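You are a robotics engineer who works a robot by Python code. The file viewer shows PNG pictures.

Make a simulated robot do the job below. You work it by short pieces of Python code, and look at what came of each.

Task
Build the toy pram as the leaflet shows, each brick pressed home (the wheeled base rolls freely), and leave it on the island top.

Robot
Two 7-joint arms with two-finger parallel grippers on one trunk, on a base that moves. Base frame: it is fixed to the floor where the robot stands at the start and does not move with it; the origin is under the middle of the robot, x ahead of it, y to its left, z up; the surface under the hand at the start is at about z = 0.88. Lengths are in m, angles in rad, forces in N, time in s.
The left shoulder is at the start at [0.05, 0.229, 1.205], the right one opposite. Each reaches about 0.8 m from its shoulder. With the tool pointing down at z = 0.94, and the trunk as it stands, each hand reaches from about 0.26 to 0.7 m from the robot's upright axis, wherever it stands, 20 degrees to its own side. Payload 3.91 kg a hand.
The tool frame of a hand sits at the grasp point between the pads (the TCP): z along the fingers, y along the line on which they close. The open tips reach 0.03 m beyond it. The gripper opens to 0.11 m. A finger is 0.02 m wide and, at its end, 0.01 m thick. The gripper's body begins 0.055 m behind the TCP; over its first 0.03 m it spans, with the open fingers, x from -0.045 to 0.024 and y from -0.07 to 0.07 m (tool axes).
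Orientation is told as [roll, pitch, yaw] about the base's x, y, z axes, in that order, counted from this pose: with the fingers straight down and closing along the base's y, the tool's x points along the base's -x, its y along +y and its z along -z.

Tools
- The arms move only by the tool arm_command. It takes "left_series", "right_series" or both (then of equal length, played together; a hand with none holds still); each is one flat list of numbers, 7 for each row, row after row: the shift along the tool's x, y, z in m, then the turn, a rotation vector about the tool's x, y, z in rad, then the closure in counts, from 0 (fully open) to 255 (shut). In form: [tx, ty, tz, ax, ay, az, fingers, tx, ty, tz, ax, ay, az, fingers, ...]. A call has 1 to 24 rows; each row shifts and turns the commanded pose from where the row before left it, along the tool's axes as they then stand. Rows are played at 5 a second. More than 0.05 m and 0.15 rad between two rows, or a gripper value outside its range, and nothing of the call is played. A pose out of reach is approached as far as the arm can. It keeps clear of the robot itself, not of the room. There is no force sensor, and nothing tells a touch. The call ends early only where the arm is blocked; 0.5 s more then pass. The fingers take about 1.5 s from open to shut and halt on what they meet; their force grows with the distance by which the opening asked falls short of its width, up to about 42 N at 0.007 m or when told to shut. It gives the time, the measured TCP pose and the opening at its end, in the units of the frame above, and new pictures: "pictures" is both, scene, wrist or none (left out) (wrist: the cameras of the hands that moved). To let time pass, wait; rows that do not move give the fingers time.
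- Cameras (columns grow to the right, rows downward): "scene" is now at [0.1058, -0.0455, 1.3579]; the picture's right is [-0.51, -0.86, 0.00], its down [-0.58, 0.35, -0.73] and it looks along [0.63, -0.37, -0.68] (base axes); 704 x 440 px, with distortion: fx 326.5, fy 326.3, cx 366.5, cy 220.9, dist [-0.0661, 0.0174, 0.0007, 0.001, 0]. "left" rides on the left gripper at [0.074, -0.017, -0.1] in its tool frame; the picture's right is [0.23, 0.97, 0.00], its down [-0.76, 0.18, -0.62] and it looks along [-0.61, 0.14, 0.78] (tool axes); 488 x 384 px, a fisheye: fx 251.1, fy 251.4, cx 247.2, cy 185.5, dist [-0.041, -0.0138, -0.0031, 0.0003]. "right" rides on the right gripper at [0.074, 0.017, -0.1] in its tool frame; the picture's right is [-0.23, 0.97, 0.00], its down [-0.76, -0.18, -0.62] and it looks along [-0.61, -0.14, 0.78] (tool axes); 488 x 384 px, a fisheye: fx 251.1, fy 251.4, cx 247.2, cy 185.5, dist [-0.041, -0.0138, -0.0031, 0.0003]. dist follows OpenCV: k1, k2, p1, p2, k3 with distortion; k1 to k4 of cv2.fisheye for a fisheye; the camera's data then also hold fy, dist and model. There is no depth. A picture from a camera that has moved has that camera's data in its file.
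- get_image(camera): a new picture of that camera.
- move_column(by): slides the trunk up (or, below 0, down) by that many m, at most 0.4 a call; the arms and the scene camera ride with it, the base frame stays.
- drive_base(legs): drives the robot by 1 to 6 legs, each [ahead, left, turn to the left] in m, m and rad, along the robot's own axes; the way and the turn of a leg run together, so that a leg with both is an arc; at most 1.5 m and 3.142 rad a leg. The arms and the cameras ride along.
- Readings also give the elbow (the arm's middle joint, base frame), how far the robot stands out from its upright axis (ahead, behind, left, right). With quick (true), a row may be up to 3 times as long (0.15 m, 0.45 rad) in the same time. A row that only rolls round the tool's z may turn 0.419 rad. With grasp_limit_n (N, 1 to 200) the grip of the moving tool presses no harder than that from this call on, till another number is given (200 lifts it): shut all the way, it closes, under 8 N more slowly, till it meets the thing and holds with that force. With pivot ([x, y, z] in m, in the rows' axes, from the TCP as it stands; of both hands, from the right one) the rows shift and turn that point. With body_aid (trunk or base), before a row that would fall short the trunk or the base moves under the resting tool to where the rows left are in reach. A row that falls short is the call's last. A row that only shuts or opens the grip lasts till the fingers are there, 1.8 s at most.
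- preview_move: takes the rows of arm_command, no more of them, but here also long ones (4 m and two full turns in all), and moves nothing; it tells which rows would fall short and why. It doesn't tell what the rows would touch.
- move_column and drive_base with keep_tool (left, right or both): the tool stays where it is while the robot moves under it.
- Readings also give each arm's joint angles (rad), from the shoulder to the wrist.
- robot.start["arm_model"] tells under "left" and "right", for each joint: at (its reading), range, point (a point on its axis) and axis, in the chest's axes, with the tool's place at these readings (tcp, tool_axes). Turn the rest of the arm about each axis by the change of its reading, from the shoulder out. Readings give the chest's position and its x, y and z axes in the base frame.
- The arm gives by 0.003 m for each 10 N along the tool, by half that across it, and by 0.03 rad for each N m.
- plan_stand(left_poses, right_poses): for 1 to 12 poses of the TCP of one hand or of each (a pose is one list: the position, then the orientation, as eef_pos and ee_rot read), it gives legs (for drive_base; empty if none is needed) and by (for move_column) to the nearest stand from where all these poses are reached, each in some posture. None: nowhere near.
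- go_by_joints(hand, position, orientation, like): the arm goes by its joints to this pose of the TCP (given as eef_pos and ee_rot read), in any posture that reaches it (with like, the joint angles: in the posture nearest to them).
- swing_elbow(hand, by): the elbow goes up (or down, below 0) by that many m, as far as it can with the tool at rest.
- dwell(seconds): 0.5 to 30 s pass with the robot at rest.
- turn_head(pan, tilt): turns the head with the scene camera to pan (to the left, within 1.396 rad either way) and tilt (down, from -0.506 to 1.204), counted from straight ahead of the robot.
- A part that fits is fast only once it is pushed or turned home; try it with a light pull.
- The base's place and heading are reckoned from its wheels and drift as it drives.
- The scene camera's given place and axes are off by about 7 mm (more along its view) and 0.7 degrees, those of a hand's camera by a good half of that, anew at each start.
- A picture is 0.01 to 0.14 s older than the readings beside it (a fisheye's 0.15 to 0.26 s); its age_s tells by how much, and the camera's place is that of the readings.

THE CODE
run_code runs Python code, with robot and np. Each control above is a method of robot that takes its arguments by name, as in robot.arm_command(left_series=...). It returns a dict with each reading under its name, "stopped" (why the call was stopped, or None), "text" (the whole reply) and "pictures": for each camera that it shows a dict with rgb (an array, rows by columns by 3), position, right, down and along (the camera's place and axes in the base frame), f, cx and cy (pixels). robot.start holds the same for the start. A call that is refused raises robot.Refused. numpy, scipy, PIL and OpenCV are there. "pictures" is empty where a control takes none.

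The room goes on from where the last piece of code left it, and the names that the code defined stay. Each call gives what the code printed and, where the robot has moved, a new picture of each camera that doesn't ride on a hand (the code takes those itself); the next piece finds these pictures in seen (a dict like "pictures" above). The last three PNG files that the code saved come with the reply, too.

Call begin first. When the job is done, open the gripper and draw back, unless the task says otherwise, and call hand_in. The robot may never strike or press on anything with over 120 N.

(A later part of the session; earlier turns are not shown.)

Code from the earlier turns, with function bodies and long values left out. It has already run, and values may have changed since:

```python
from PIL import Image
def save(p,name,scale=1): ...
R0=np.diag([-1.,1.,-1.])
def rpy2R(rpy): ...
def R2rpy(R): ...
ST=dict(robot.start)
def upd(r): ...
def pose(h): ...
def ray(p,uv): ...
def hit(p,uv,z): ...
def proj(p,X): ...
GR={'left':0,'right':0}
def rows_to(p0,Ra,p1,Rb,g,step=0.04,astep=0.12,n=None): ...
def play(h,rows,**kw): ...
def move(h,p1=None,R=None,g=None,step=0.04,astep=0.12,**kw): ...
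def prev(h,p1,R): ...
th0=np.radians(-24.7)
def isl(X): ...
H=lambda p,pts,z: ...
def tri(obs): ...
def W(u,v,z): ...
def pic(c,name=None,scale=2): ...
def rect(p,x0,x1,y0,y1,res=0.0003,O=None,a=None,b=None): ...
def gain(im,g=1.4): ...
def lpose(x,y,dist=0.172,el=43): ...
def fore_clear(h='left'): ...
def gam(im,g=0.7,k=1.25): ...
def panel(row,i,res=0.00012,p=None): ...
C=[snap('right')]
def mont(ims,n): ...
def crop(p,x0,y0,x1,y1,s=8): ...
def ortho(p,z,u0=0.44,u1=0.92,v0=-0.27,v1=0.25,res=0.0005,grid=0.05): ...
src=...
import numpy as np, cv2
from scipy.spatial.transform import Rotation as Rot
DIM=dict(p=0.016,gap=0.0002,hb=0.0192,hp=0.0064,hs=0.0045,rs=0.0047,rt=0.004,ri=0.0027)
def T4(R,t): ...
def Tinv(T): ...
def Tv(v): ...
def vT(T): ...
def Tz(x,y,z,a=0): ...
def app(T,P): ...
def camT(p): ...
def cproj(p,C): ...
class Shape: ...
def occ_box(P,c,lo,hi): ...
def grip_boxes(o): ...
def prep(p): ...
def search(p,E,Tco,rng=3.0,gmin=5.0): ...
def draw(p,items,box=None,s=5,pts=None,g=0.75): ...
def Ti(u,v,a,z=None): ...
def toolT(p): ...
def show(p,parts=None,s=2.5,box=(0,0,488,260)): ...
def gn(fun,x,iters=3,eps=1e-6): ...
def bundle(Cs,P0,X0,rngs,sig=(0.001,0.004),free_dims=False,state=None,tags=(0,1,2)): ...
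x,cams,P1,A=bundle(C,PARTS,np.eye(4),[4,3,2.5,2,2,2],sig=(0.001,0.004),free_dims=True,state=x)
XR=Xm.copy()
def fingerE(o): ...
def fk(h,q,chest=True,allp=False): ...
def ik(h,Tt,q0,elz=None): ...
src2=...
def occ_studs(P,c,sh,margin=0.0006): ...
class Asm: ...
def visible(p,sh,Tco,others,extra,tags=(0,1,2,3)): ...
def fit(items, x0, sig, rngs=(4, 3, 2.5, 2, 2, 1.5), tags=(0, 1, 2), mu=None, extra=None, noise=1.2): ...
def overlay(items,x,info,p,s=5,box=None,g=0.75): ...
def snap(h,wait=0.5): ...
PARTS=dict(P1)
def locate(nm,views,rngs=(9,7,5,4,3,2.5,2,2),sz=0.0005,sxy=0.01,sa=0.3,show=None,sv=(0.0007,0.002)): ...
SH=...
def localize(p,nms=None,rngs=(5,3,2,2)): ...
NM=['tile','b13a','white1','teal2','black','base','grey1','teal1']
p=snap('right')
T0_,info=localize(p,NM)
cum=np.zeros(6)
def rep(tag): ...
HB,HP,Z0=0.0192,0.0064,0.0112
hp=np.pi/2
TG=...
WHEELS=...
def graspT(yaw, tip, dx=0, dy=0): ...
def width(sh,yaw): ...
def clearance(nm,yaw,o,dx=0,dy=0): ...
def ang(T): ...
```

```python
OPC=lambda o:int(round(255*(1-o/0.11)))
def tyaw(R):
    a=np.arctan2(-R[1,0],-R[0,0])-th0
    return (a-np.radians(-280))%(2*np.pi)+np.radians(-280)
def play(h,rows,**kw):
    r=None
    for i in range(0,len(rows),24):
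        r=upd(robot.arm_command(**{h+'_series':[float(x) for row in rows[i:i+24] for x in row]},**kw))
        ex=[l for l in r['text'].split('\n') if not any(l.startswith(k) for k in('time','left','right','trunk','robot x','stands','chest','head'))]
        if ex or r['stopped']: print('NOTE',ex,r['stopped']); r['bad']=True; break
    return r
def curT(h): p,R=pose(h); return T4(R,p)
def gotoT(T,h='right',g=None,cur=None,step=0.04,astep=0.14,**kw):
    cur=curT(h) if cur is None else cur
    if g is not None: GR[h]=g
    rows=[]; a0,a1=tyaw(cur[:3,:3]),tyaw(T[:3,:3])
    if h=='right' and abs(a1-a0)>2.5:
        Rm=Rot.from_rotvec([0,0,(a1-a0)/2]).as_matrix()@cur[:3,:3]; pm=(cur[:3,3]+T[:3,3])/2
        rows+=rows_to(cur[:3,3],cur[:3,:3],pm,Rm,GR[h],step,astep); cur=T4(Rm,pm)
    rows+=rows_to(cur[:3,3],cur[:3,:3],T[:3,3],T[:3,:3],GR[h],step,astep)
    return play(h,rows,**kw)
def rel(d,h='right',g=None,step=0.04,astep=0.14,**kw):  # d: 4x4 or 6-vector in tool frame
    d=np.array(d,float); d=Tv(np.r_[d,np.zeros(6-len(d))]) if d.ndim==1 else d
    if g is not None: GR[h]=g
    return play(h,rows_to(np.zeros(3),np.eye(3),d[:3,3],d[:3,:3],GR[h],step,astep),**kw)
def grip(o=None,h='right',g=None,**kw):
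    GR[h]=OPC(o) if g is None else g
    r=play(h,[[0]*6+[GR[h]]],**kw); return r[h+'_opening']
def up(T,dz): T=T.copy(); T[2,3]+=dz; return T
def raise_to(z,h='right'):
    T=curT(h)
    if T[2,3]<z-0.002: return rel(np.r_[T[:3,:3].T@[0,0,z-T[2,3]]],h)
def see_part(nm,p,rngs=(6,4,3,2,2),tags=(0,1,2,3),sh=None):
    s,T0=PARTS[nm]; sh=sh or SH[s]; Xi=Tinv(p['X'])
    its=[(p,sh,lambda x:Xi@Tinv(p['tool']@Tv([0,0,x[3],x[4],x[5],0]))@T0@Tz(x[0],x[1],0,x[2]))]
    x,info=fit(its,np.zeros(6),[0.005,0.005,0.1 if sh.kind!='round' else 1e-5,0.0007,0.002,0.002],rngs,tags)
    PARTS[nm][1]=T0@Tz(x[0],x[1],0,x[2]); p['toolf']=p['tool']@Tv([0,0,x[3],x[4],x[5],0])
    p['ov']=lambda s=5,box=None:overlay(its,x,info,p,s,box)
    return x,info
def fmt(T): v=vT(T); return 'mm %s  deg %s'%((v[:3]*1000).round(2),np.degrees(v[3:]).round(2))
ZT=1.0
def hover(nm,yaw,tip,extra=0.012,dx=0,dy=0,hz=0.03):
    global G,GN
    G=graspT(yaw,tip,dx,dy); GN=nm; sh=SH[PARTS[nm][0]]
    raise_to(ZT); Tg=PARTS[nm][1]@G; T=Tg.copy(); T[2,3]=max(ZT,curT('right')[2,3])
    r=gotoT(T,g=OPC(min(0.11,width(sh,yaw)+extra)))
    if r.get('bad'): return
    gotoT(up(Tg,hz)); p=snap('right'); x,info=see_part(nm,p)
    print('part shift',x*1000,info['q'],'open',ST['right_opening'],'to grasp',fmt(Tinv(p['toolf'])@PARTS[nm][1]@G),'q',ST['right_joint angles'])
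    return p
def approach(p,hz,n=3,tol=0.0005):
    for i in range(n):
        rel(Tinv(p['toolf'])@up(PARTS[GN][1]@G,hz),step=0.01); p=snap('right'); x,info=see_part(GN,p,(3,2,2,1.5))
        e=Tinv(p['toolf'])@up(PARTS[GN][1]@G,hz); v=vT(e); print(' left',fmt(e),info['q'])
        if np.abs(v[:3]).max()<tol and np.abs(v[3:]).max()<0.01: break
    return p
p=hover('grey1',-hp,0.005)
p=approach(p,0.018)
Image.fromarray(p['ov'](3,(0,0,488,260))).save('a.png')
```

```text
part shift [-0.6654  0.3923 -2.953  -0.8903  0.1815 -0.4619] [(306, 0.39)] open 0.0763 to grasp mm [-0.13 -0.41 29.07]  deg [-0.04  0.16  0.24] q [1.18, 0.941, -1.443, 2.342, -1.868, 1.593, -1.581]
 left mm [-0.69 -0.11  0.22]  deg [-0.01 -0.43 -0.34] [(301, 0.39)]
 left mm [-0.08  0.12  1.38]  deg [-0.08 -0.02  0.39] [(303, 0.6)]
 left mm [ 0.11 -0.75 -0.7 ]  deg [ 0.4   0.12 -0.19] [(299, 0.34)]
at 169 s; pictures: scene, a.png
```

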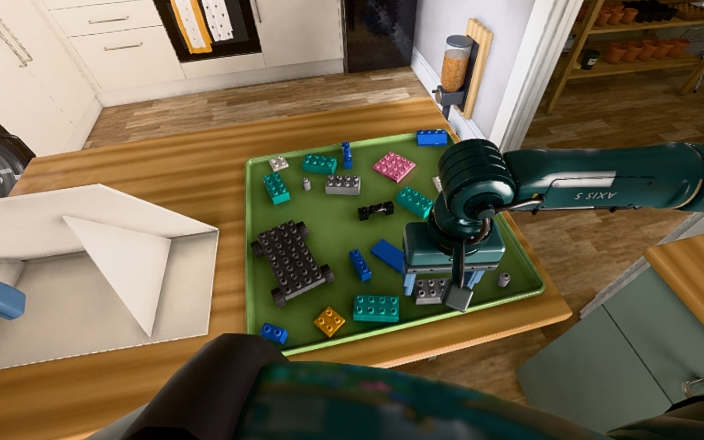

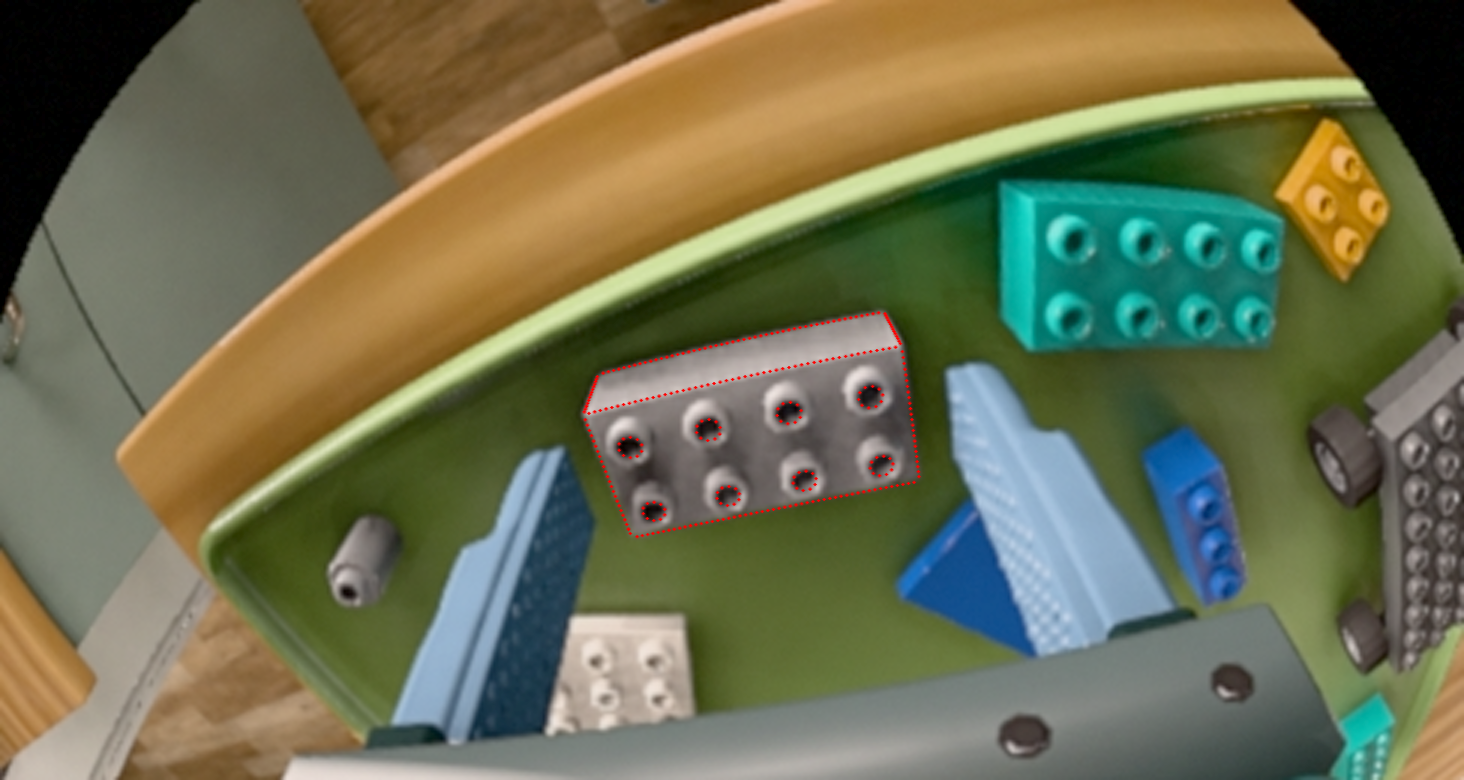

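```python
p=approach(p,0.0,n=1); pg=p
def resid(p,sh,T,s=8,others=()):
    E,sil=visible(p,sh,T,list(others),[(grip_boxes(p['o']),Tinv(p['X']))]); q,n,w,off=search(p,E,T,2.5)
    key=[tuple(np.r_[e[6:12].round(1),e[12]]) if e[12]!=3 else ('hole',) for e in E]
    for k in sorted(set(key),key=str):
        m=np.array([a==k for a in key])&(w>0.2)
        if m.sum()>2: print([float(z) if not isinstance(z,str) else z for z in k],m.sum(),'off %.2f sd %.2f'%(np.median(off[m]),off[m].std()))
    return draw(p,[(E,T,(255,0,0))],None,s)
Image.fromarray(resid(p,SH['b24'],Tinv(p['toolf']@XR)@PARTS['grey1'][1],9)).save('a.png')
```

```text
left mm [-0.5   0.2  -0.01]  deg [-0.11 -0.02 -0.32] [(306, 0.42)]
['hole'] 80 off -0.47 sd 0.57
[-0.0, -0.0, -1.0, 0.0, 1.0, 0.0, 2.0] 51 off 0.09 sd 0.12
[-1.0, -0.0, -0.0, 0.0, 1.0, 0.0, 1.0] 14 off -0.11 sd 0.09
[0.0, 0.0, 1.0, -0.0, -1.0, -0.0, 0.0] 49 off -0.61 sd 0.43
[0.0, 0.0, 1.0, -1.0, -0.0, -0.0, 0.0] 24 off 0.09 sd 0.15
[0.0, 0.0, 1.0, 0.0, 1.0, 0.0, 0.0] 51 off -0.68 sd 0.15
[0.0, 0.0, 1.0, 1.0, 0.0, 0.0, 0.0] 24 off 0.23 sd 0.22
[1.0, 0.0, 0.0, 0.0, 1.0, 0.0, 1.0] 14 off 0.52 sd 0.13
at 170 s; pictures: scene, a.png
```

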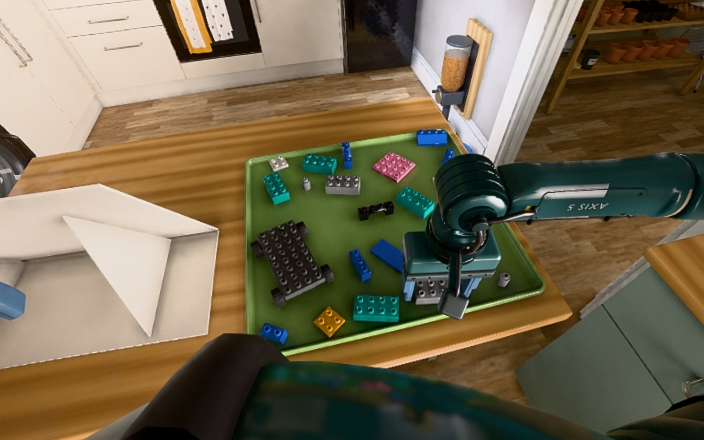

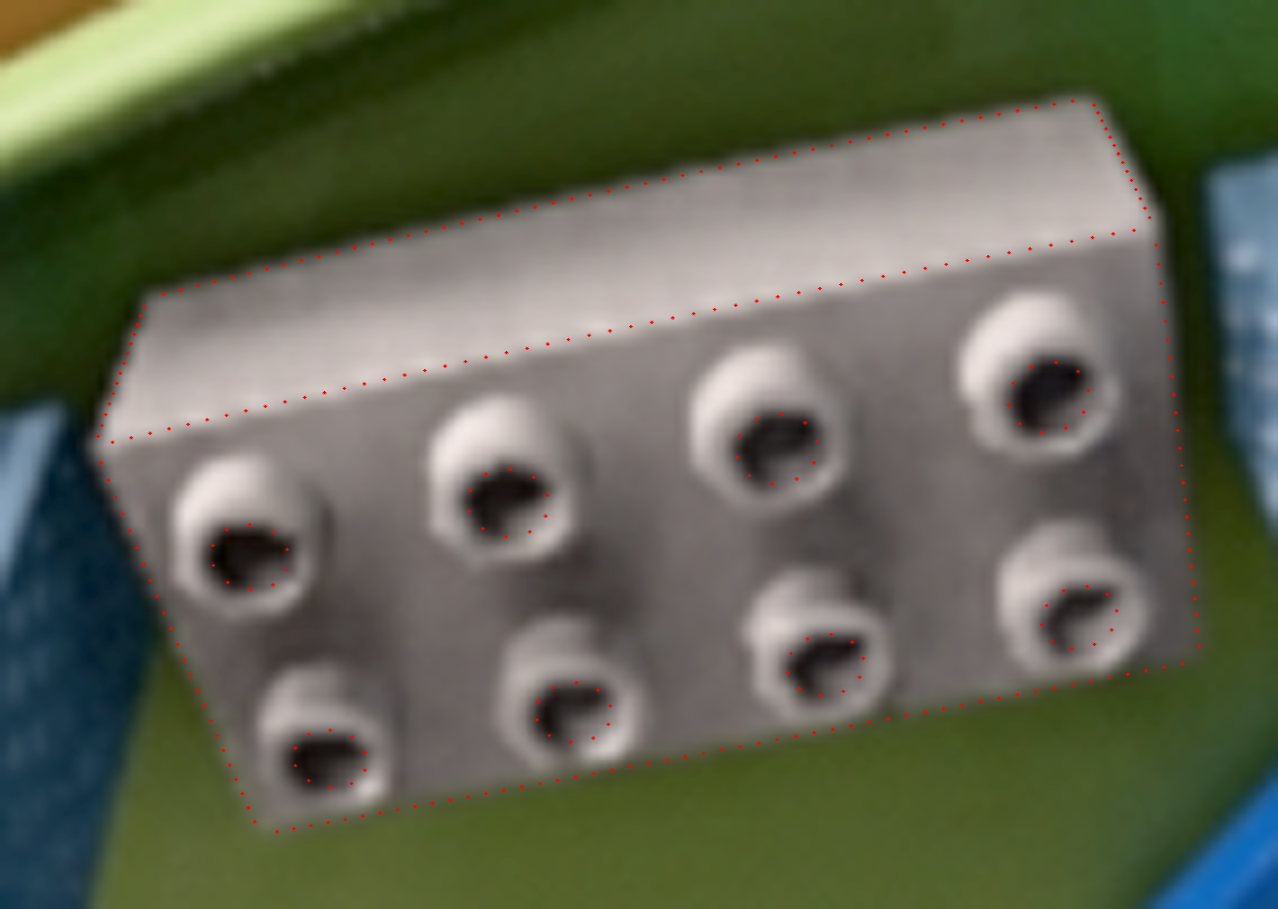

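```python
def mkshapes():
    S={'b24':Shape(4,2,DIM['hb']),'p44':Shape(4,4,DIM['hp']),'p22':Shape(2,2,DIM['hp']),'b13':Shape(3,1,DIM['hb']),'b12':Shape(2,1,DIM['hb']),'tile':Shape(4,2,DIM['hp'],'tile'),'arch':Shape(4,1,DIM['hb'],'arch'),'slope':Shape(4,2,DIM['hb'],'slope'),'round':Shape(1,1,DIM['hb'],'round'),'base':Shape(8,4,0.0112)}
    for s in S.values():
        m=s.E[:,12]!=3; s.E[m,:3]-=0.00012*(s.E[m,6:9]+s.E[m,9:12])
    return S
SH=mkshapes()
def see_part(nm,p,rngs=(6,4,3,2,2),tags=(0,1,2),sh=None):
    s,T0=PARTS[nm]; sh=sh or SH[s]; Xi=Tinv(p['X'])
    its=[(p,sh,lambda x:Xi@Tinv(p['tool']@Tv([0,0,x[3],x[4],x[5],0]))@T0@Tz(x[0],x[1],0,x[2]))]
    x,info=fit(its,np.zeros(6),[0.005,0.005,0.1 if sh.kind!='round' else 1e-5,0.0007,0.002,0.002],rngs,tags)
    PARTS[nm][1]=T0@Tz(x[0],x[1],0,x[2]); p['toolf']=p['tool']@Tv([0,0,x[3],x[4],x[5],0])
    p['ov']=lambda s=5,box=None:overlay(its,x,info,p,s,box)
    return x,info
def see_held(p,T0,sig=(0.001,0.001,0.0007,0.01,0.01,0.02),rngs=(4,3,2,2,1.5)):
    sh=SH[HELD['s']]; Xi=Tinv(p['X'])
    its=[(p,sh,lambda x:Xi@T0@Tv(x))]; sig=list(sig)
    if sh.kind=='round': sig[5]=1e-5
    x,info=fit(its,np.zeros(6),sig,rngs)
    p['ov']=lambda s=5,box=None:overlay(its,x,info,p,s,box)
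    return T0@Tv(x),x,info
def close_lift(p,lift=0.03,**kw):
    global HELD
    see_part(GN,p,(3,2,2,1.5)); Tb=Tinv(p['toolf'])@PARTS[GN][1]
    o=grip(g=255,**kw); print('opening',o)
    Tc=Tb.copy(); Tc[1,3]=0
    a=np.arctan2(Tc[1,0],Tc[0,0]); Tc[:3,:3]=Rot.from_rotvec([0,0,np.round(a/hp)*hp-a]).as_matrix()@Tc[:3,:3]
    HELD={'s':PARTS[GN][0],'nm':GN,'G':G}
    rel([0,0,-lift],step=0.015); p=snap('right'); T,x,info=see_held(p,Tc)
    HELD['T']=T; print('held: shift',x*1000,info['q'],'sd',info['sd']*1000,'\n vs nominal',fmt(T@G),'pos',T[:3,3]*1000,'open',ST['right_opening'])
    OLD[GN]=PARTS.pop(GN)
    return p
OLD={}
p=close_lift(pg); Image.fromarray(resid(p,SH['b24'],Tinv(XR)@HELD['T'],8)).save('a.png')
```

```text
opening 0.0627
held: shift [ 0.1534  0.3236  0.0559 15.2893  1.8436  1.5516] [(186, 0.2)] sd [0.1745 0.2152 0.3724 5.9518 8.7023 6.0472] 
 vs nominal mm [-0.33  0.15 -0.6 ]  deg [ 0.    0.86 -0.09] pos [ 0.1942  0.1533 34.3973] open 0.0627
['hole'] 80 off -0.47 sd 0.99
[-0.0, -0.0, -1.0, 0.0, 1.0, 0.0, 2.0] 51 off 0.10 sd 0.14
[-1.0, -0.0, -0.0, 0.0, 1.0, 0.0, 1.0] 14 off 0.07 sd 0.13
[0.0, 0.0, 1.0, -0.0, -1.0, -0.0, 0.0] 51 off -0.11 sd 0.80
[0.0, 0.0, 1.0, -1.0, -0.0, -0.0, 0.0] 4 off -0.72 sd 1.14
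[0.0, 0.0, 1.0, 0.0, 1.0, 0.0, 0.0] 51 off -0.18 sd 0.15
[0.0, 0.0, 1.0, 1.0, 0.0, 0.0, 0.0] 3 off 0.35 sd 0.09
[1.0, 0.0, 0.0, 0.0, 1.0, 0.0, 1.0] 14 off 0.02 sd 0.10
at 173 s; pictures: scene, a.png
```

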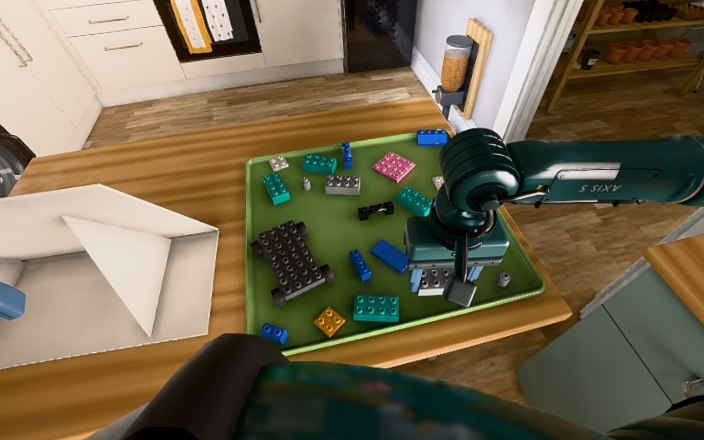

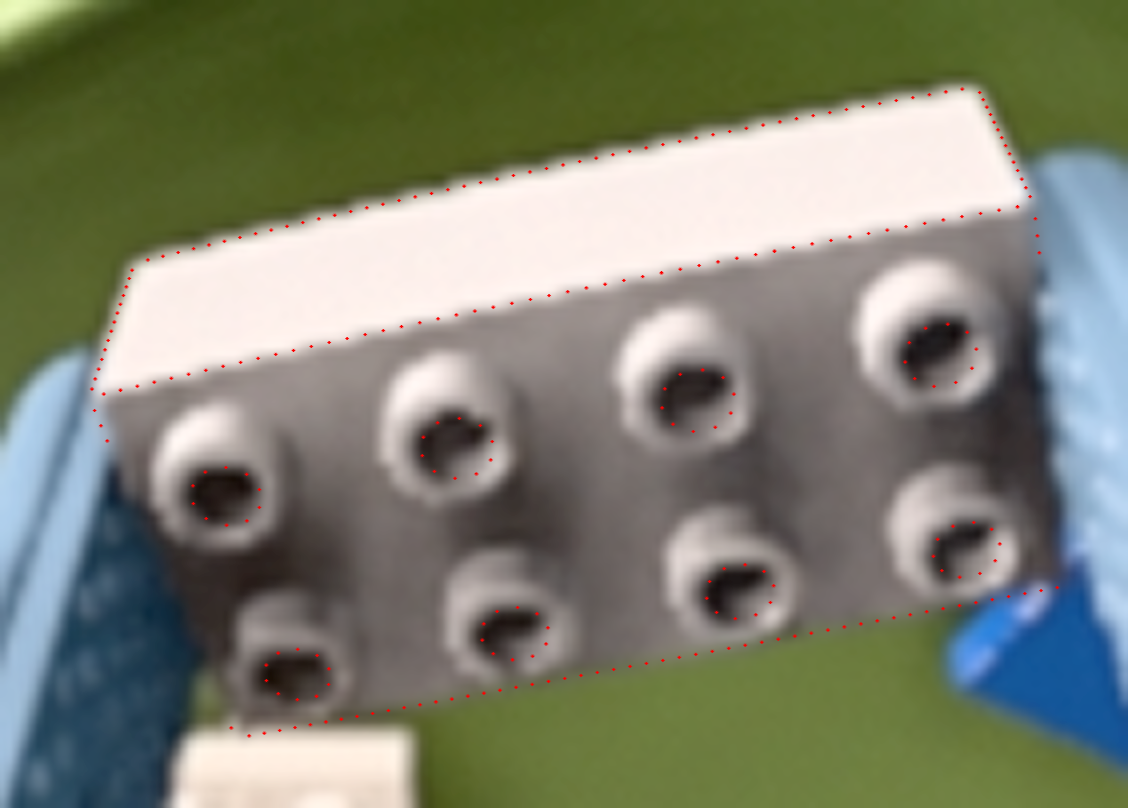

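```python
PLACED=[]
def mkasm(extra=()):
    return Asm([(SH['base'],np.eye(4))]+[(SH[TG[k][0]],TG[k][1]) for k in list(PLACED)+list(extra)],WHEELS)
ASM=mkasm()
def see_both(p,rngs=(4,3,2,2,1.5),hs=(0.0003,0.0003,0.0003,0.002,0.002,0.004),ts=(0.0007,0.002,0.002),upd_=True,tags=(0,1,2)):
    T0=PARTS['base'][1]; Xi=Tinv(p['X']); sh=SH[HELD['s']]; Th=HELD['T']; hs=list(hs)
    if sh.kind=='round': hs[5]=1e-5
    its=[(p,ASM,lambda x:Xi@Tinv(p['tool']@Tv([0,0,x[3],x[4],x[5],0]))@T0@Tz(x[0],x[1],0,x[2])),(p,sh,lambda x:Xi@Th@Tv(x[6:]))]
    x,info=fit(its,np.zeros(12),[0.005,0.005,0.05,*ts]+hs,rngs,tags)
    PARTS['base'][1]=T0@Tz(x[0],x[1],0,x[2]); p['toolf']=p['tool']@Tv([0,0,x[3],x[4],x[5],0]); p['held']=Th@Tv(x[6:])
    p['ov']=lambda s=5,box=None,g=0.75:overlay(its,x,info,p,s,box,g); p['x']=x; p['info']=info
    p['err']=Tinv(PARTS['base'][1]@TGT)@p['toolf']@p['held']   # held part in its target's frame
    return x,info
def perr(p):
    # error told in pram axes
    R=TGT[:3,:3]; v=vT(p['err']); return np.r_[R@v[:3]*1000,np.degrees(R@v[3:])]
def report(p,tag=''):
    e=perr(p); print(tag,'err mm',e[:3].round(2),'deg',e[3:].round(2),p['info']['q'],'pram d',(p['x'][:6]*1000).round(1),'held d',(p['x'][6:]*1000).round(1),'sd',(p['info']['sd'][:4]*1000).round(2))
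def settarget(k,toolyaw):
    # toolyaw: wished yaw of the tool relative to the pram
    global TGT,TGK
    TGK=k; s,T=TG[k]; sh=SH[s]; best=None
    syms=[0] if sh.kind=='slope' else ([0,1,2,3] if sh.nx==sh.ny else [0,2])
    for i in syms:
        Tt=T@Tz(0,0,0,i*hp); Rt=(Tt@Tinv(HELD['T']))[:3,:3]; a=np.arctan2(-Rt[1,0],-Rt[0,0]); d=abs((a-toolyaw+np.pi)%(2*np.pi)-np.pi)
        if best is None or d<best[0]: best=(d,Tt)
    TGT=best[1]; print('yaw off wish %.1f'%np.degrees(best[0]))
def want(gap,held=None): return PARTS['base'][1]@TGT@Tz(0,0,gap)@Tinv(HELD['T'] if held is None else held)
def carry(k,toolyaw=0,gap=0.025):
    settarget(k,toolyaw); raise_to(ZT); T=want(gap); T[2,3]=max(ZT,T[2,3],curT('right')[2,3])
    r=gotoT(T)
    if r.get('bad'): return
    gotoT(want(gap)); p=snap('right'); see_both(p,(7,5,4,3,2,2)); report(p,'carry'); print(ST['right_joint angles']); return p
def servo(p,gap,n=6,tol=0.35,atol=0.45,ztol=0.8,gain=1.0):
    for i in range(n):
        d=vT(Tinv(p['toolf'])@want(gap,p['held']))
        if i>0: d*=gain
        rel(d,step=0.008); p=snap('right'); see_both(p,(3,2,2,1.5)); report(p,'servo'); e=perr(p)
        if np.abs(e[:2]).max()<tol and np.abs(e[3:]).max()<atol and abs(e[2]-gap*1000)<ztol: break
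    return p
HELD['T'],x,info=see_held(p,Tinv(G),sig=(0.001,0.001,0.0005,0.003,0.003,0.01)); print(x*1000,info['q'])
p=carry('greyA',0)
p=servo(p,0.008,n=4)
Image.fromarray(p['ov'](4,(110,0,430,250))).save('a.png')
```

```text
[ 0.1421 -0.1037  0.2789  1.9613  0.2577  0.9217] [(186, 0.36)]
yaw off wish 0.1
carry err mm [ 0.88  0.77 25.78] deg [0.34 0.41 0.06] [(147, 0.21), (188, 0.36)] pram d [-0.7 -0.5 -0.4  0.3 -0.  -0.2] held d [ 0.   0.1  0.   1.1  0.  -0.1] sd [0.35 0.2  4.48 0.46]
[1.363, 0.127, -1.454, 1.482, -1.78, 1.637, -2.096]
servo err mm [-0.56  2.03  8.  ] deg [-0.02 -0.18  0.85] [(125, 0.3), (187, 0.35)] pram d [  0.5  -0.8 -14.6   0.5  -0.1  -0.2] held d [ 0.   0.1  0.   0.8  0.  -0.2] sd [0.32 0.2  6.12 0.48]
servo err mm [-0.1  -0.03  7.24] deg [-0.49  0.09 -0.75] [(132, 0.13), (188, 0.34)] pram d [-0.7  0.  12.3  0.3 -0.  -0.2] held d [ 0.   0.1  0.   0.8  0.1 -0. ] sd [0.3  0.18 4.67 0.42]
servo err mm [-0.33  0.01  7.84] deg [ 0.3  -0.01  0.06] [(133, 0.14), (187, 0.33)] pram d [ 0.1 -0.2 -2.2  0.3 -0.  -0.2] held d [ 0.   0.1  0.   0.8  0.1 -0.1] sd [0.3  0.17 4.27 0.39]
at 180 s; pictures: scene, a.png
```

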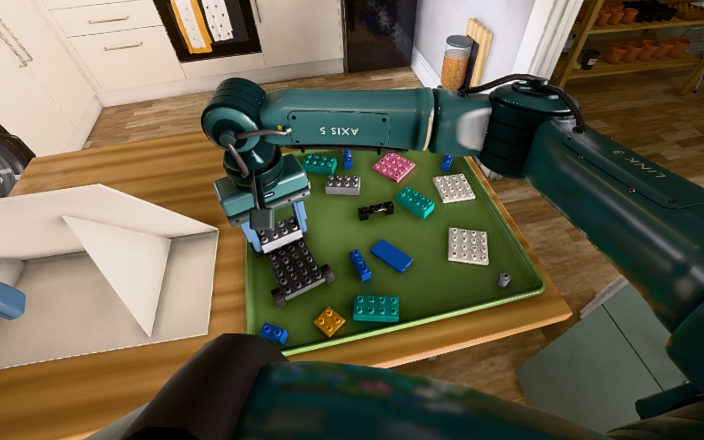

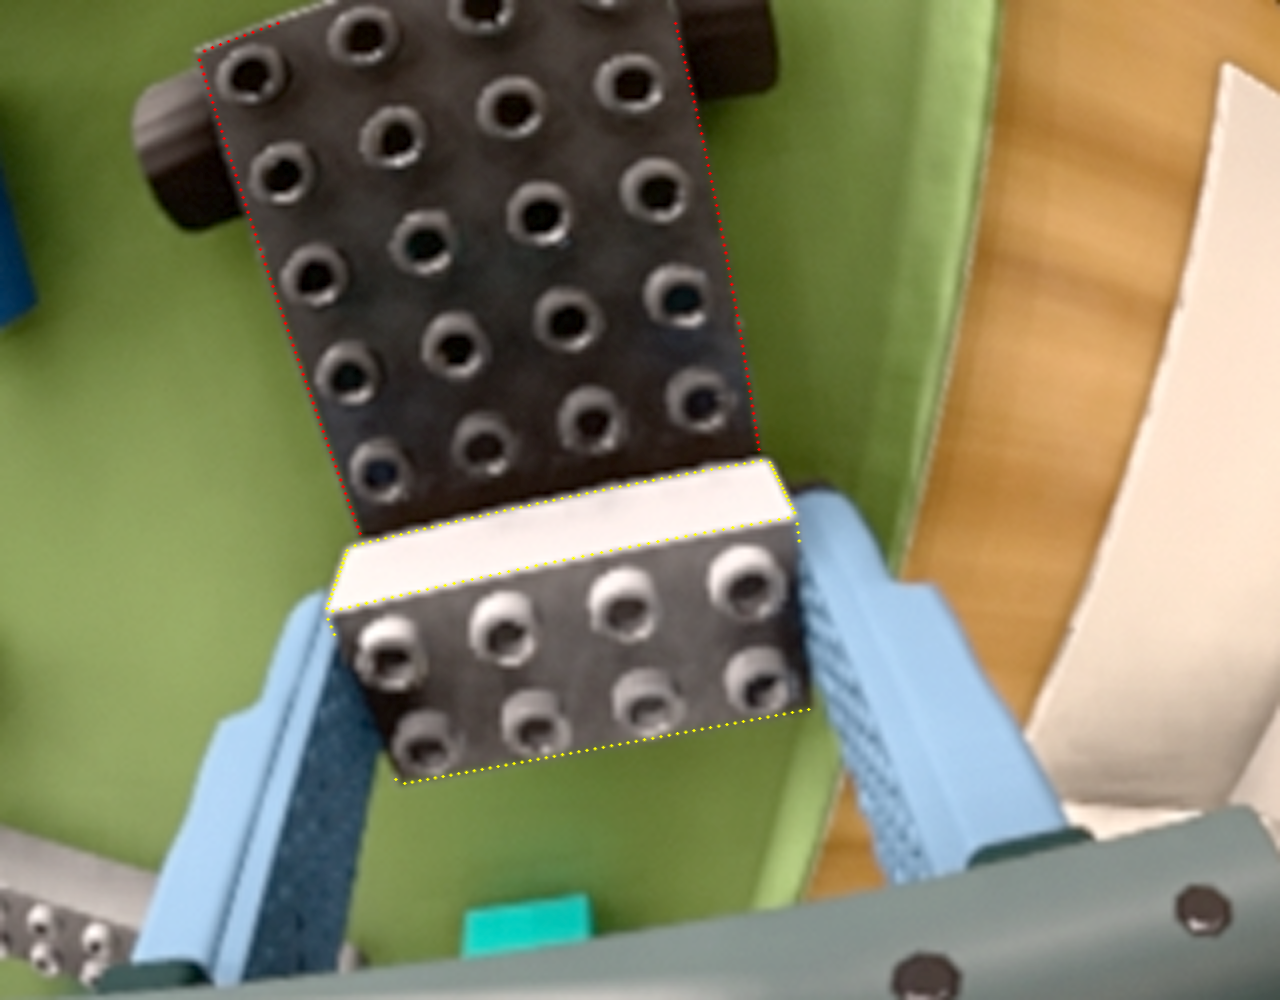

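```python
def studE(sh,r,z,tag,n=16):
    E=[];Z=np.array([0,0,1.])
    for c in sh.studs:
        for q in np.arange(n)*2*np.pi/n:
            d=np.array([np.cos(q),np.sin(q),0]);t=np.array([-np.sin(q),np.cos(q),0])
            E.append(np.r_[np.array([c[0],c[1],sh.h+z])+r*d,t,Z,d*(-1 if tag==3 else 1),tag])
    return np.array(E)
def sample(c,nm,T,r,z,tag):
    sh=SH[nm]; E=studE(sh,r,z,tag); cc=Tinv(T)[:3,3]; v=cc-E[:,:3]; v/=np.linalg.norm(v,axis=1,keepdims=True)
    Pc=app(T,E[:,:3]); ok=np.ones(len(E),bool); Pt=app(XR,Pc)
    for lo,hi in grip_boxes(c['o']): ok&=~occ_box(Pt,XR[:3,3],lo,hi)
    uv=cproj(c,Pc); ok&=(uv[:,1]>5)&(np.hypot(uv[:,0]-247,uv[:,1]-185)<225)&(Pc[:,2]>0)&(v[:,2]>0.55)&(np.linalg.norm(Pc,axis=1)<0.22)
    E=E[ok];v=v[ok]
    if len(E)<5: return np.zeros((0,6))
    q,n,w,off=search(c,E,T,1.5); rad=E[:,9:12]*(-1 if tag==3 else 1)
    u0=cproj(c,app(T,E[:,:3]))
    dz=((cproj(c,app(T,E[:,:3]+[0,0,0.001]))-u0)*n).sum(1); dr=((cproj(c,app(T,E[:,:3]+0.001*rad))-u0)*n).sum(1)
    return np.c_[dz,dr,off,w,(v*rad).sum(1),v[:,2]]
data=[(c,PARTS_[0],Tinv(c['T'])@PARTS_[1]) for c in C for PARTS_ in (OLD['grey1'],P1['white1'],P1['teal1'],P1['teal2'])]
data=[(c,s,Tinv(c['T'])@T) for c in C for s,T in (P1['white1'],P1['teal2'],P1['teal1'])]
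data+=[(pg,'b24',Tinv(pg['toolf']@XR)@OLD['grey1'][1])]*3
for tag,r,z in ((3,0.00236,0.0035),(4,0.0044,0.0033)):
    o=np.vstack([sample(c,s,T,r,z,tag) for c,s,T in data])
    for lo,hi in ((-1,-0.4),(-0.4,-0.2),(-0.2,0),(0,0.2),(0.2,0.4),(0.4,1)):
        m=(o[:,4]>lo)&(o[:,4]<=hi); k=m&(o[:,3]>0.4)
        print(tag,lo,hi,m.sum(),k.sum(),'radial off mm %.2f sd %.2f'%(np.median(o[k,2]/o[k,1]),np.std(o[k,2]/o[k,1])),'dz/dr %.2f'%np.median(o[k,0]/o[k,1]))
```

```text
3 -1 -0.4 207 207 radial off mm 0.27 sd 0.58 dz/dr 0.59
3 -0.4 -0.2 415 411 radial off mm 0.05 sd 0.47 dz/dr 0.31
3 -0.2 0 526 526 radial off mm 0.11 sd 0.32 dz/dr 0.11
3 0 0.2 543 543 radial off mm 0.22 sd 0.23 dz/dr -0.10
3 0.2 0.4 394 393 radial off mm 0.26 sd 0.25 dz/dr -0.31
3 0.4 1 207 207 radial off mm 0.17 sd 0.25 dz/dr -0.56
4 -1 -0.4 218 213 radial off mm 0.20 sd 0.71 dz/dr 0.59
4 -0.4 -0.2 414 384 radial off mm 0.13 sd 0.46 dz/dr 0.32
4 -0.2 0 551 539 radial off mm 0.18 sd 0.37 dz/dr 0.10
4 0 0.2 554 540 radial off mm 0.33 sd 0.45 dz/dr -0.10
4 0.2 0.4 381 339 radial off mm 0.31 sd 0.75 dz/dr -0.30
4 0.4 1 195 144 radial off mm 0.06 sd 0.74 dz/dr -0.57
at 180 s; pictures: none, as the robot has not moved
```

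```python
s2=src2.replace("ok&=~((~sil)&(wid<2.5)&(tag!=3))","ok&=~((~sil)&(wid<2.5)&(tag<3))").replace("ok&=~((tag==3)&(d1<0.5))","ok&=~((tag>=3)&(d1<0.55)); ok&=~((tag==3)&(d2>0.15)); ok&=~((tag==4)&((d2>0.0)|(d2<-0.45)))").replace("(tag!=3)","(tag<3)").replace("tag==3,inside","tag>=3,inside").replace("(E[:,12]!=3)]","(E[:,12]<3)]")
s2=s2.replace("q,n,w,off=search(p,E,Ts[i],rng)","q,n,w,off=search(p,E,Ts[i],rng); w=w*np.where(E[:,12]==3,0.7,np.where(E[:,12]==4,0.4,1))*np.where((E[:,12]>=3)&(rng>3.1),0.3,1)")
exec(s2); src2=s2
exec(src[src.index('def search'):src.index('def draw')].replace("hole=E[:,12]==3","hole=E[:,12]>=3").replace("E[:,:3]+1e-4*(E[:,6:9]+E[:,9:12])","E[:,:3]+1e-4*(E[:,6:9]*(E[:,12:13]<3)+E[:,9:12])"))
DIM.update(ri=0.00256)
def mkshapes():
    S={'b24':Shape(4,2,DIM['hb']),'p44':Shape(4,4,DIM['hp']),'p22':Shape(2,2,DIM['hp']),'b13':Shape(3,1,DIM['hb']),'b12':Shape(2,1,DIM['hb']),'tile':Shape(4,2,DIM['hp'],'tile'),'arch':Shape(4,1,DIM['hb'],'arch'),'slope':Shape(4,2,DIM['hb'],'slope'),'round':Shape(1,1,DIM['hb'],'round'),'base':Shape(8,4,0.0112)}
    for s in S.values():
        s.E=s.E[s.E[:,12]<3]; s.E[:,:3]-=0.00012*(s.E[:,6:9]+s.E[:,9:12])
        if s.studs: s.E=np.vstack([s.E,studE(s,0.00256,0.0035,3,12),studE(s,0.00457,0.0033,4,16)])
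    return S
SH=mkshapes(); ASM=mkasm(); ALL=(0,1,2,3,4)
see_both.__defaults__=see_both.__defaults__[:-1]+(ALL,)
see_part.__defaults__=((6,4,3,2,2),ALL,None)
fit.__defaults__=((4,3,2.5,2,2,1.5),ALL,None,None,1.2)
see_both(p,(3,2,2,1.5),hs=(0.001,0.001,0.0005,0.003,0.003,0.01)); report(p)
Image.fromarray(p['ov'](5,(130,0,370,210))).save('a.png')
```

```text
err mm [ 0.68 -0.03  7.93] deg [ 0.3   0.04 -0.06] [(439, 0.38), (273, 0.38)] pram d [-1.1 -0.1  2.6  0.2  0.1 -0.2] held d [ 0.   0.1  0.1  1.6 -0.   0.4] sd [0.16 0.14 3.29 0.35]
at 180 s; pictures: a.png
```

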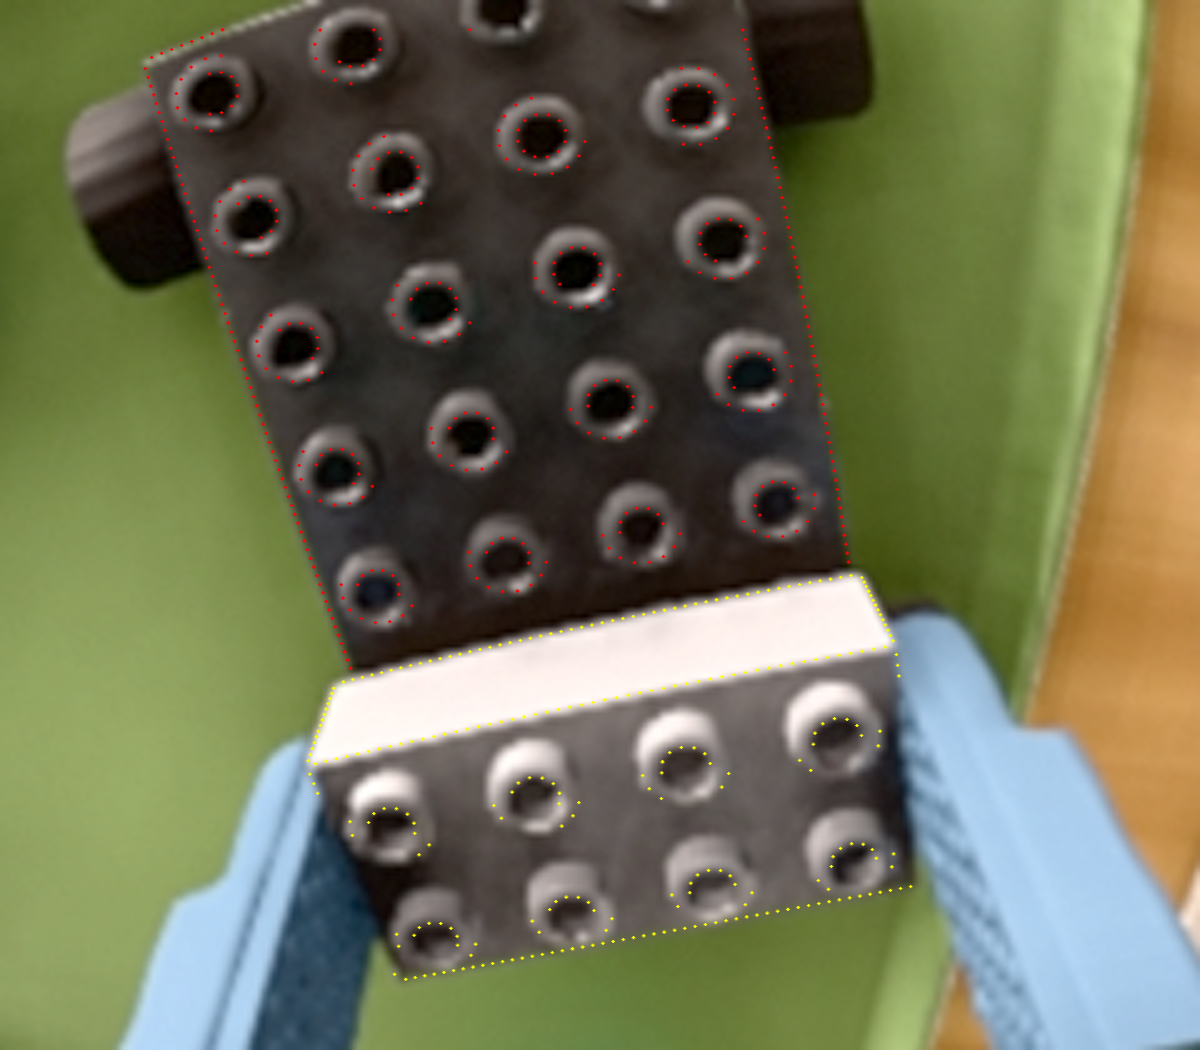

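```python
p=servo(p,0.006,n=5)
def down(d,tag='down'):
    r=rel([0,0,d],step=0.002); p=snap('right'); see_both(p,(3,2,2,1.5),hs=(0.0005,0.0003,0.0005,0.003,0.005,0.004),ts=(0.0015,0.003,0.003)); report(p,'%s %.1f z %.1f'%(tag,d*1000,p['tool'][2,3]*1000)); return p
ims=[crop(p,150,70,350,210,3)]
for i in range(4):
    p=down(0.002); ims.append(crop(p,150,70,350,210,3))
Image.fromarray(mont(ims,2)).save('a.png')
```

```text
servo err mm [ 0.88 -0.05  5.8 ] deg [ 0.25 -0.06 -0.09] [(430, 0.34), (273, 0.35)] pram d [ 1.  -0.4 -1.8  0.2  0.1 -0.2] held d [ 0.   0.1  0.   0.7 -0.   0. ] sd [0.15 0.14 3.33 0.35]
servo err mm [-0.79 -0.57  5.96] deg [-0.28  0.2  -0.32] [(440, 0.44), (273, 0.35)] pram d [-1.2  0.7  5.4  0.5  0.1 -0.3] held d [0.  0.1 0.  0.7 0.  0.1] sd [0.16 0.15 3.38 0.36]
servo err mm [0.9  0.26 6.87] deg [ 0.27 -0.11  0.41] [(440, 0.34), (272, 0.36)] pram d [ 1.3 -0.2 -2.5  0.2  0.2 -0.2] held d [0.  0.1 0.  0.7 0.  0.1] sd [0.15 0.14 3.22 0.34]
servo err mm [-0.82  0.03  4.92] deg [-0.44 -0.24 -0.17] [(441, 0.35), (272, 0.37)] pram d [-0.7  0.5  0.9 -0.5  0.2 -0. ] held d [0.  0.1 0.  0.7 0.  0.1] sd [0.14 0.14 3.29 0.34]
servo err mm [0.39 0.66 6.72] deg [-0.14  0.15 -0.06] [(440, 0.38), (274, 0.37)] pram d [-0.8 -0.6 -3.1  0.7  0.  -0.4] held d [0.  0.1 0.  0.7 0.  0. ] sd [0.15 0.15 3.32 0.36]
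down 2.0 z 954.4 err mm [0.26 0.1  4.54] deg [-0.15  0.25 -0.01] [(441, 0.36), (273, 0.36)] pram d [ 1.1  0.4  0.7  1.4  0.3 -0.7] held d [0.  0.1 0.  1.6 0.1 0. ] sd [0.17 0.17 3.27 0.39]
down 2.0 z 952.0 err mm [0.29 0.01 3.91] deg [-0.28  0.11 -0.06] [(440, 0.33), (272, 0.37)] pram d [ 0.7 -1.1 -0.6 -0.4  0.3 -0.2] held d [ 0.   0.1  0.   1.6 -0.1 -0.1] sd [0.17 0.17 3.33 0.39]
down 2.0 z 951.9 err mm [0.29 0.02 3.67] deg [-0.38 -0.02 -0.11] [(437, 0.34), (271, 0.37)] pram d [ 0.   0.   0.7 -0.3  0.4 -0.3] held d [0.  0.1 0.  1.6 0.  0.1] sd [0.17 0.17 3.32 0.38]
down 2.0 z 951.5 err mm [0.29 0.05 3.42] deg [-0.29 -0.04 -0.13] [(438, 0.37), (272, 0.36)] pram d [-0.1  1.   0.1 -0.5  0.4 -0.3] held d [ 0.   0.1  0.   1.6 -0.   0. ] sd [0.17 0.17 3.33 0.39]
at 189 s; pictures: scene, a.png
```

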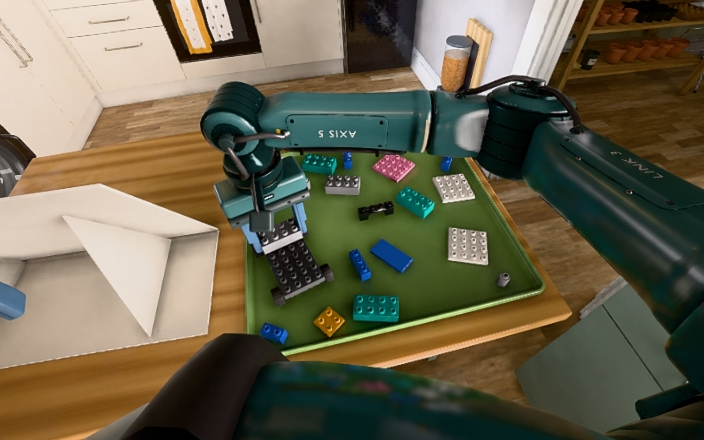

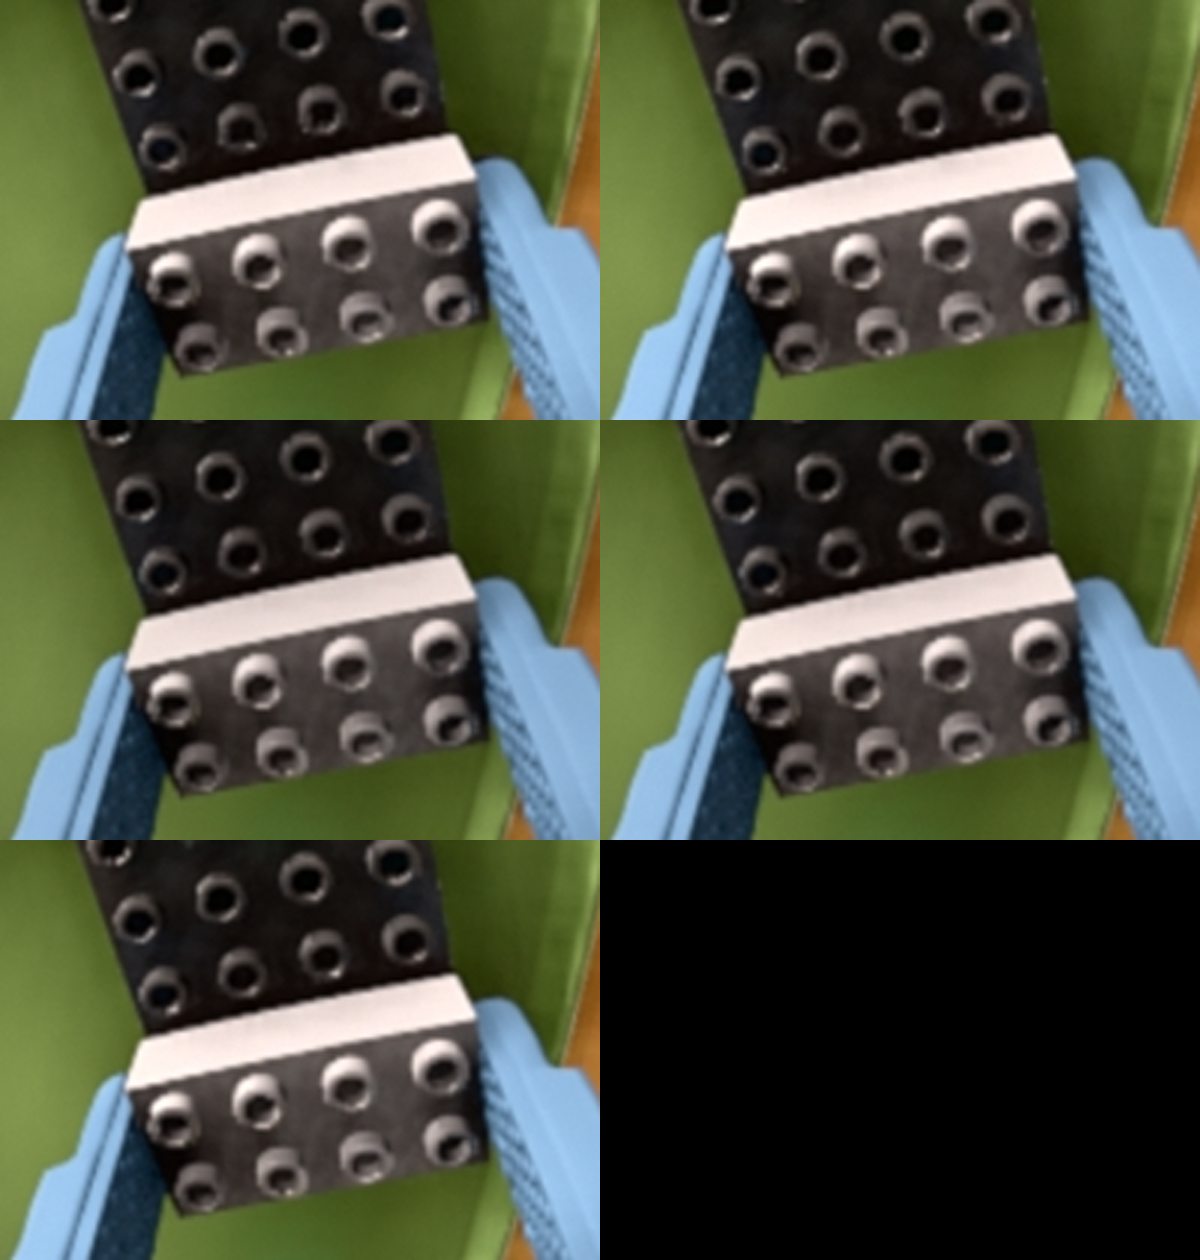

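```python
for i in range(5):
    p=down(0.002); ims.append(crop(p,150,70,350,210,3))
    if perr(p)[2]<0.7: break
Image.fromarray(mont(ims[4:],2)).save('a.png')
```

```text
down 2.0 z 952.7 err mm [0.28 0.04 3.47] deg [-0.12 -0.18 -0.11] [(434, 0.38), (273, 0.37)] pram d [ 0.2  0.5  2.1  0.7  0.2 -0.5] held d [-0.   0.1  0.   1.6 -0.  -0. ] sd [0.17 0.17 3.43 0.39]
down 2.0 z 952.6 err mm [0.29 0.03 3.47] deg [-0.08 -0.28 -0.1 ] [(434, 0.37), (273, 0.34)] pram d [ 0.4  0.1 -0.2  0.6  0.3 -0.5] held d [-0.   0.1  0.   1.6 -0.  -0.1] sd [0.17 0.17 3.34 0.39]
down 2.0 z 951.9 err mm [0.3  0.03 3.11] deg [ 0.   -0.45 -0.05] [(430, 0.38), (273, 0.35)] pram d [ 0.8 -0.8 -1.1  0.3  0.3 -0.2] held d [-0.   0.1  0.   1.6 -0.1 -0. ] sd [0.17 0.17 3.37 0.39]
down 2.0 z 949.0 err mm [0.33 0.03 0.69] deg [-0.18 -0.27 -0.09] [(427, 0.36), (272, 0.41)] pram d [ 0.6 -0.1  0.7 -0.1  0.3 -0.3] held d [0.  0.1 0.1 1.6 0.3 0.2] sd [0.16 0.16 3.23 0.37]
at 193 s; pictures: scene, a.png
```

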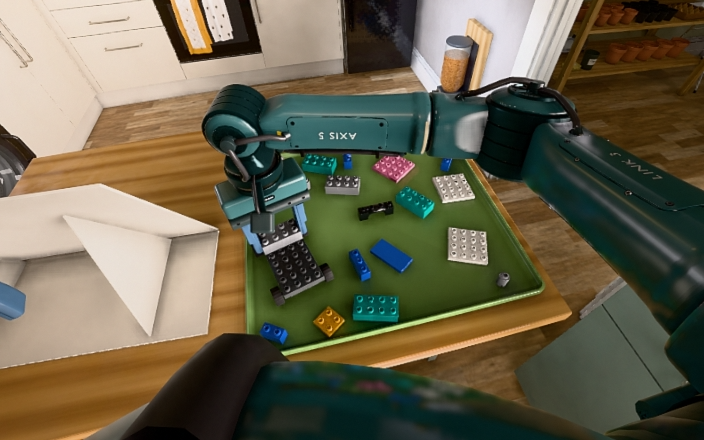

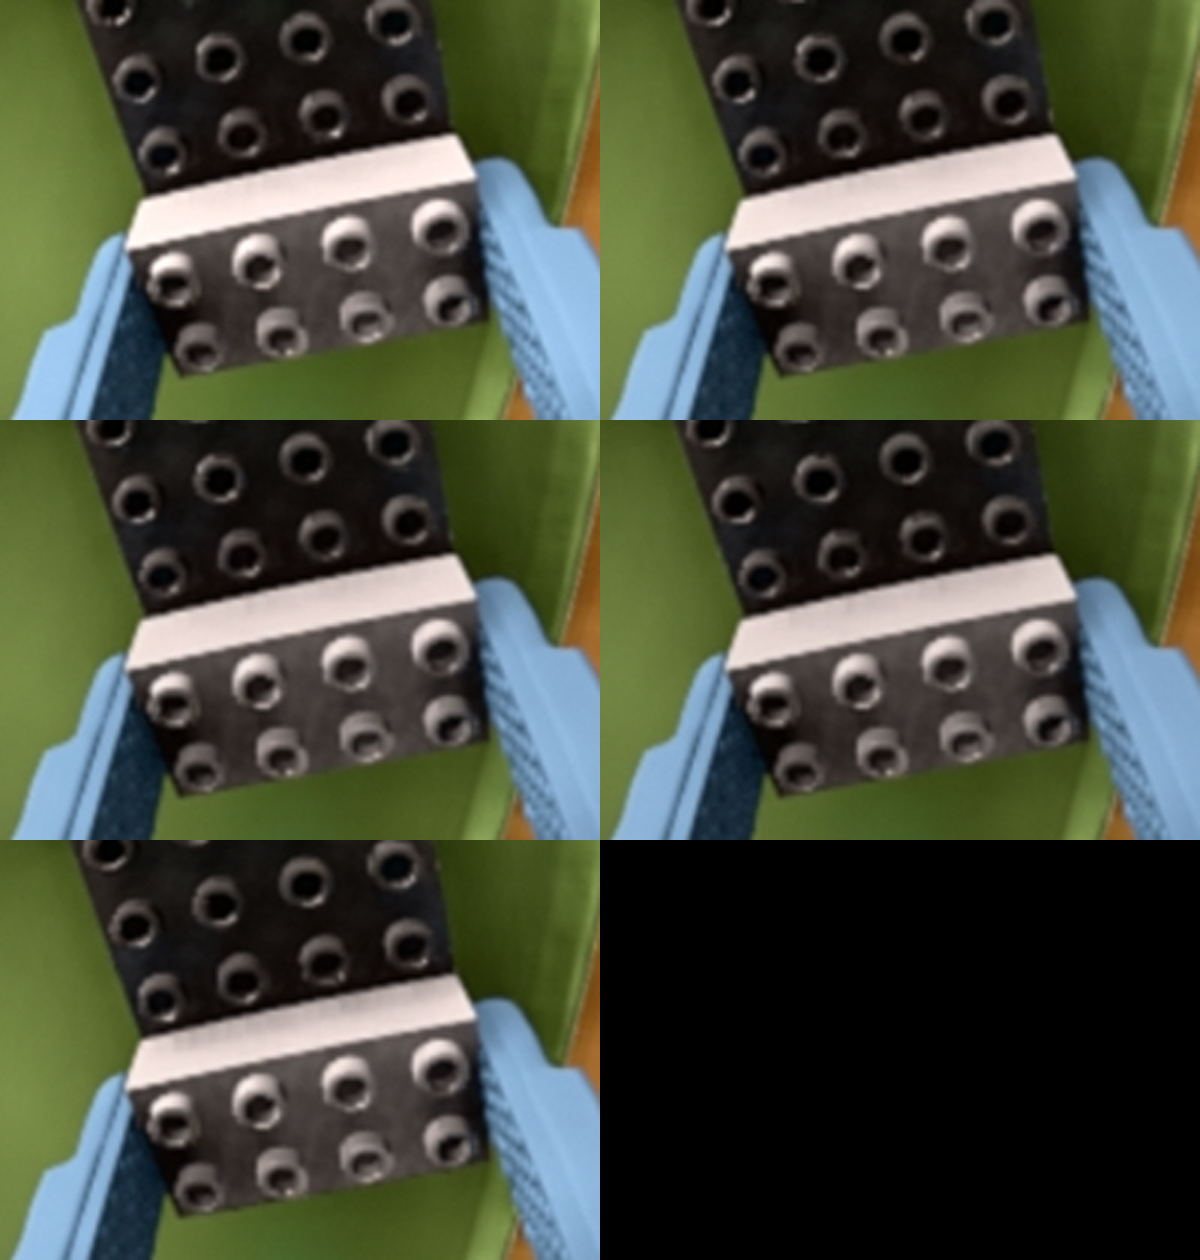

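```python
for i in range(3):
    p=down(0.002)
```

```text
down 2.0 z 948.6 err mm [ 0.17 -0.06  0.73] deg [-0.05 -0.19 -0.26] [(431, 0.44), (272, 0.41)] pram d [-1.9  0.5  2.4 -0.6  0.4 -0.3] held d [0.  0.1 0.1 1.6 0.3 0.2] sd [0.17 0.17 3.47 0.4 ]
down 2.0 z 948.6 err mm [ 0.34 -0.05  0.52] deg [-0.05 -0.19 -0.15] [(428, 0.38), (272, 0.4)] pram d [ 0.1 -0.  -1.7 -0.4  0.4 -0.3] held d [0.  0.  0.1 1.6 0.3 0.2] sd [0.16 0.16 3.23 0.37]
down 2.0 z 948.6 err mm [ 0.35 -0.03  0.58] deg [-0.04 -0.26 -0.17] [(427, 0.38), (271, 0.41)] pram d [ 0.3  0.6  0.1 -0.4  0.4 -0.3] held d [0.  0.1 0.1 1.6 0.2 0.2] sd [0.16 0.16 3.22 0.38]
at 197 s; pictures: scene
```

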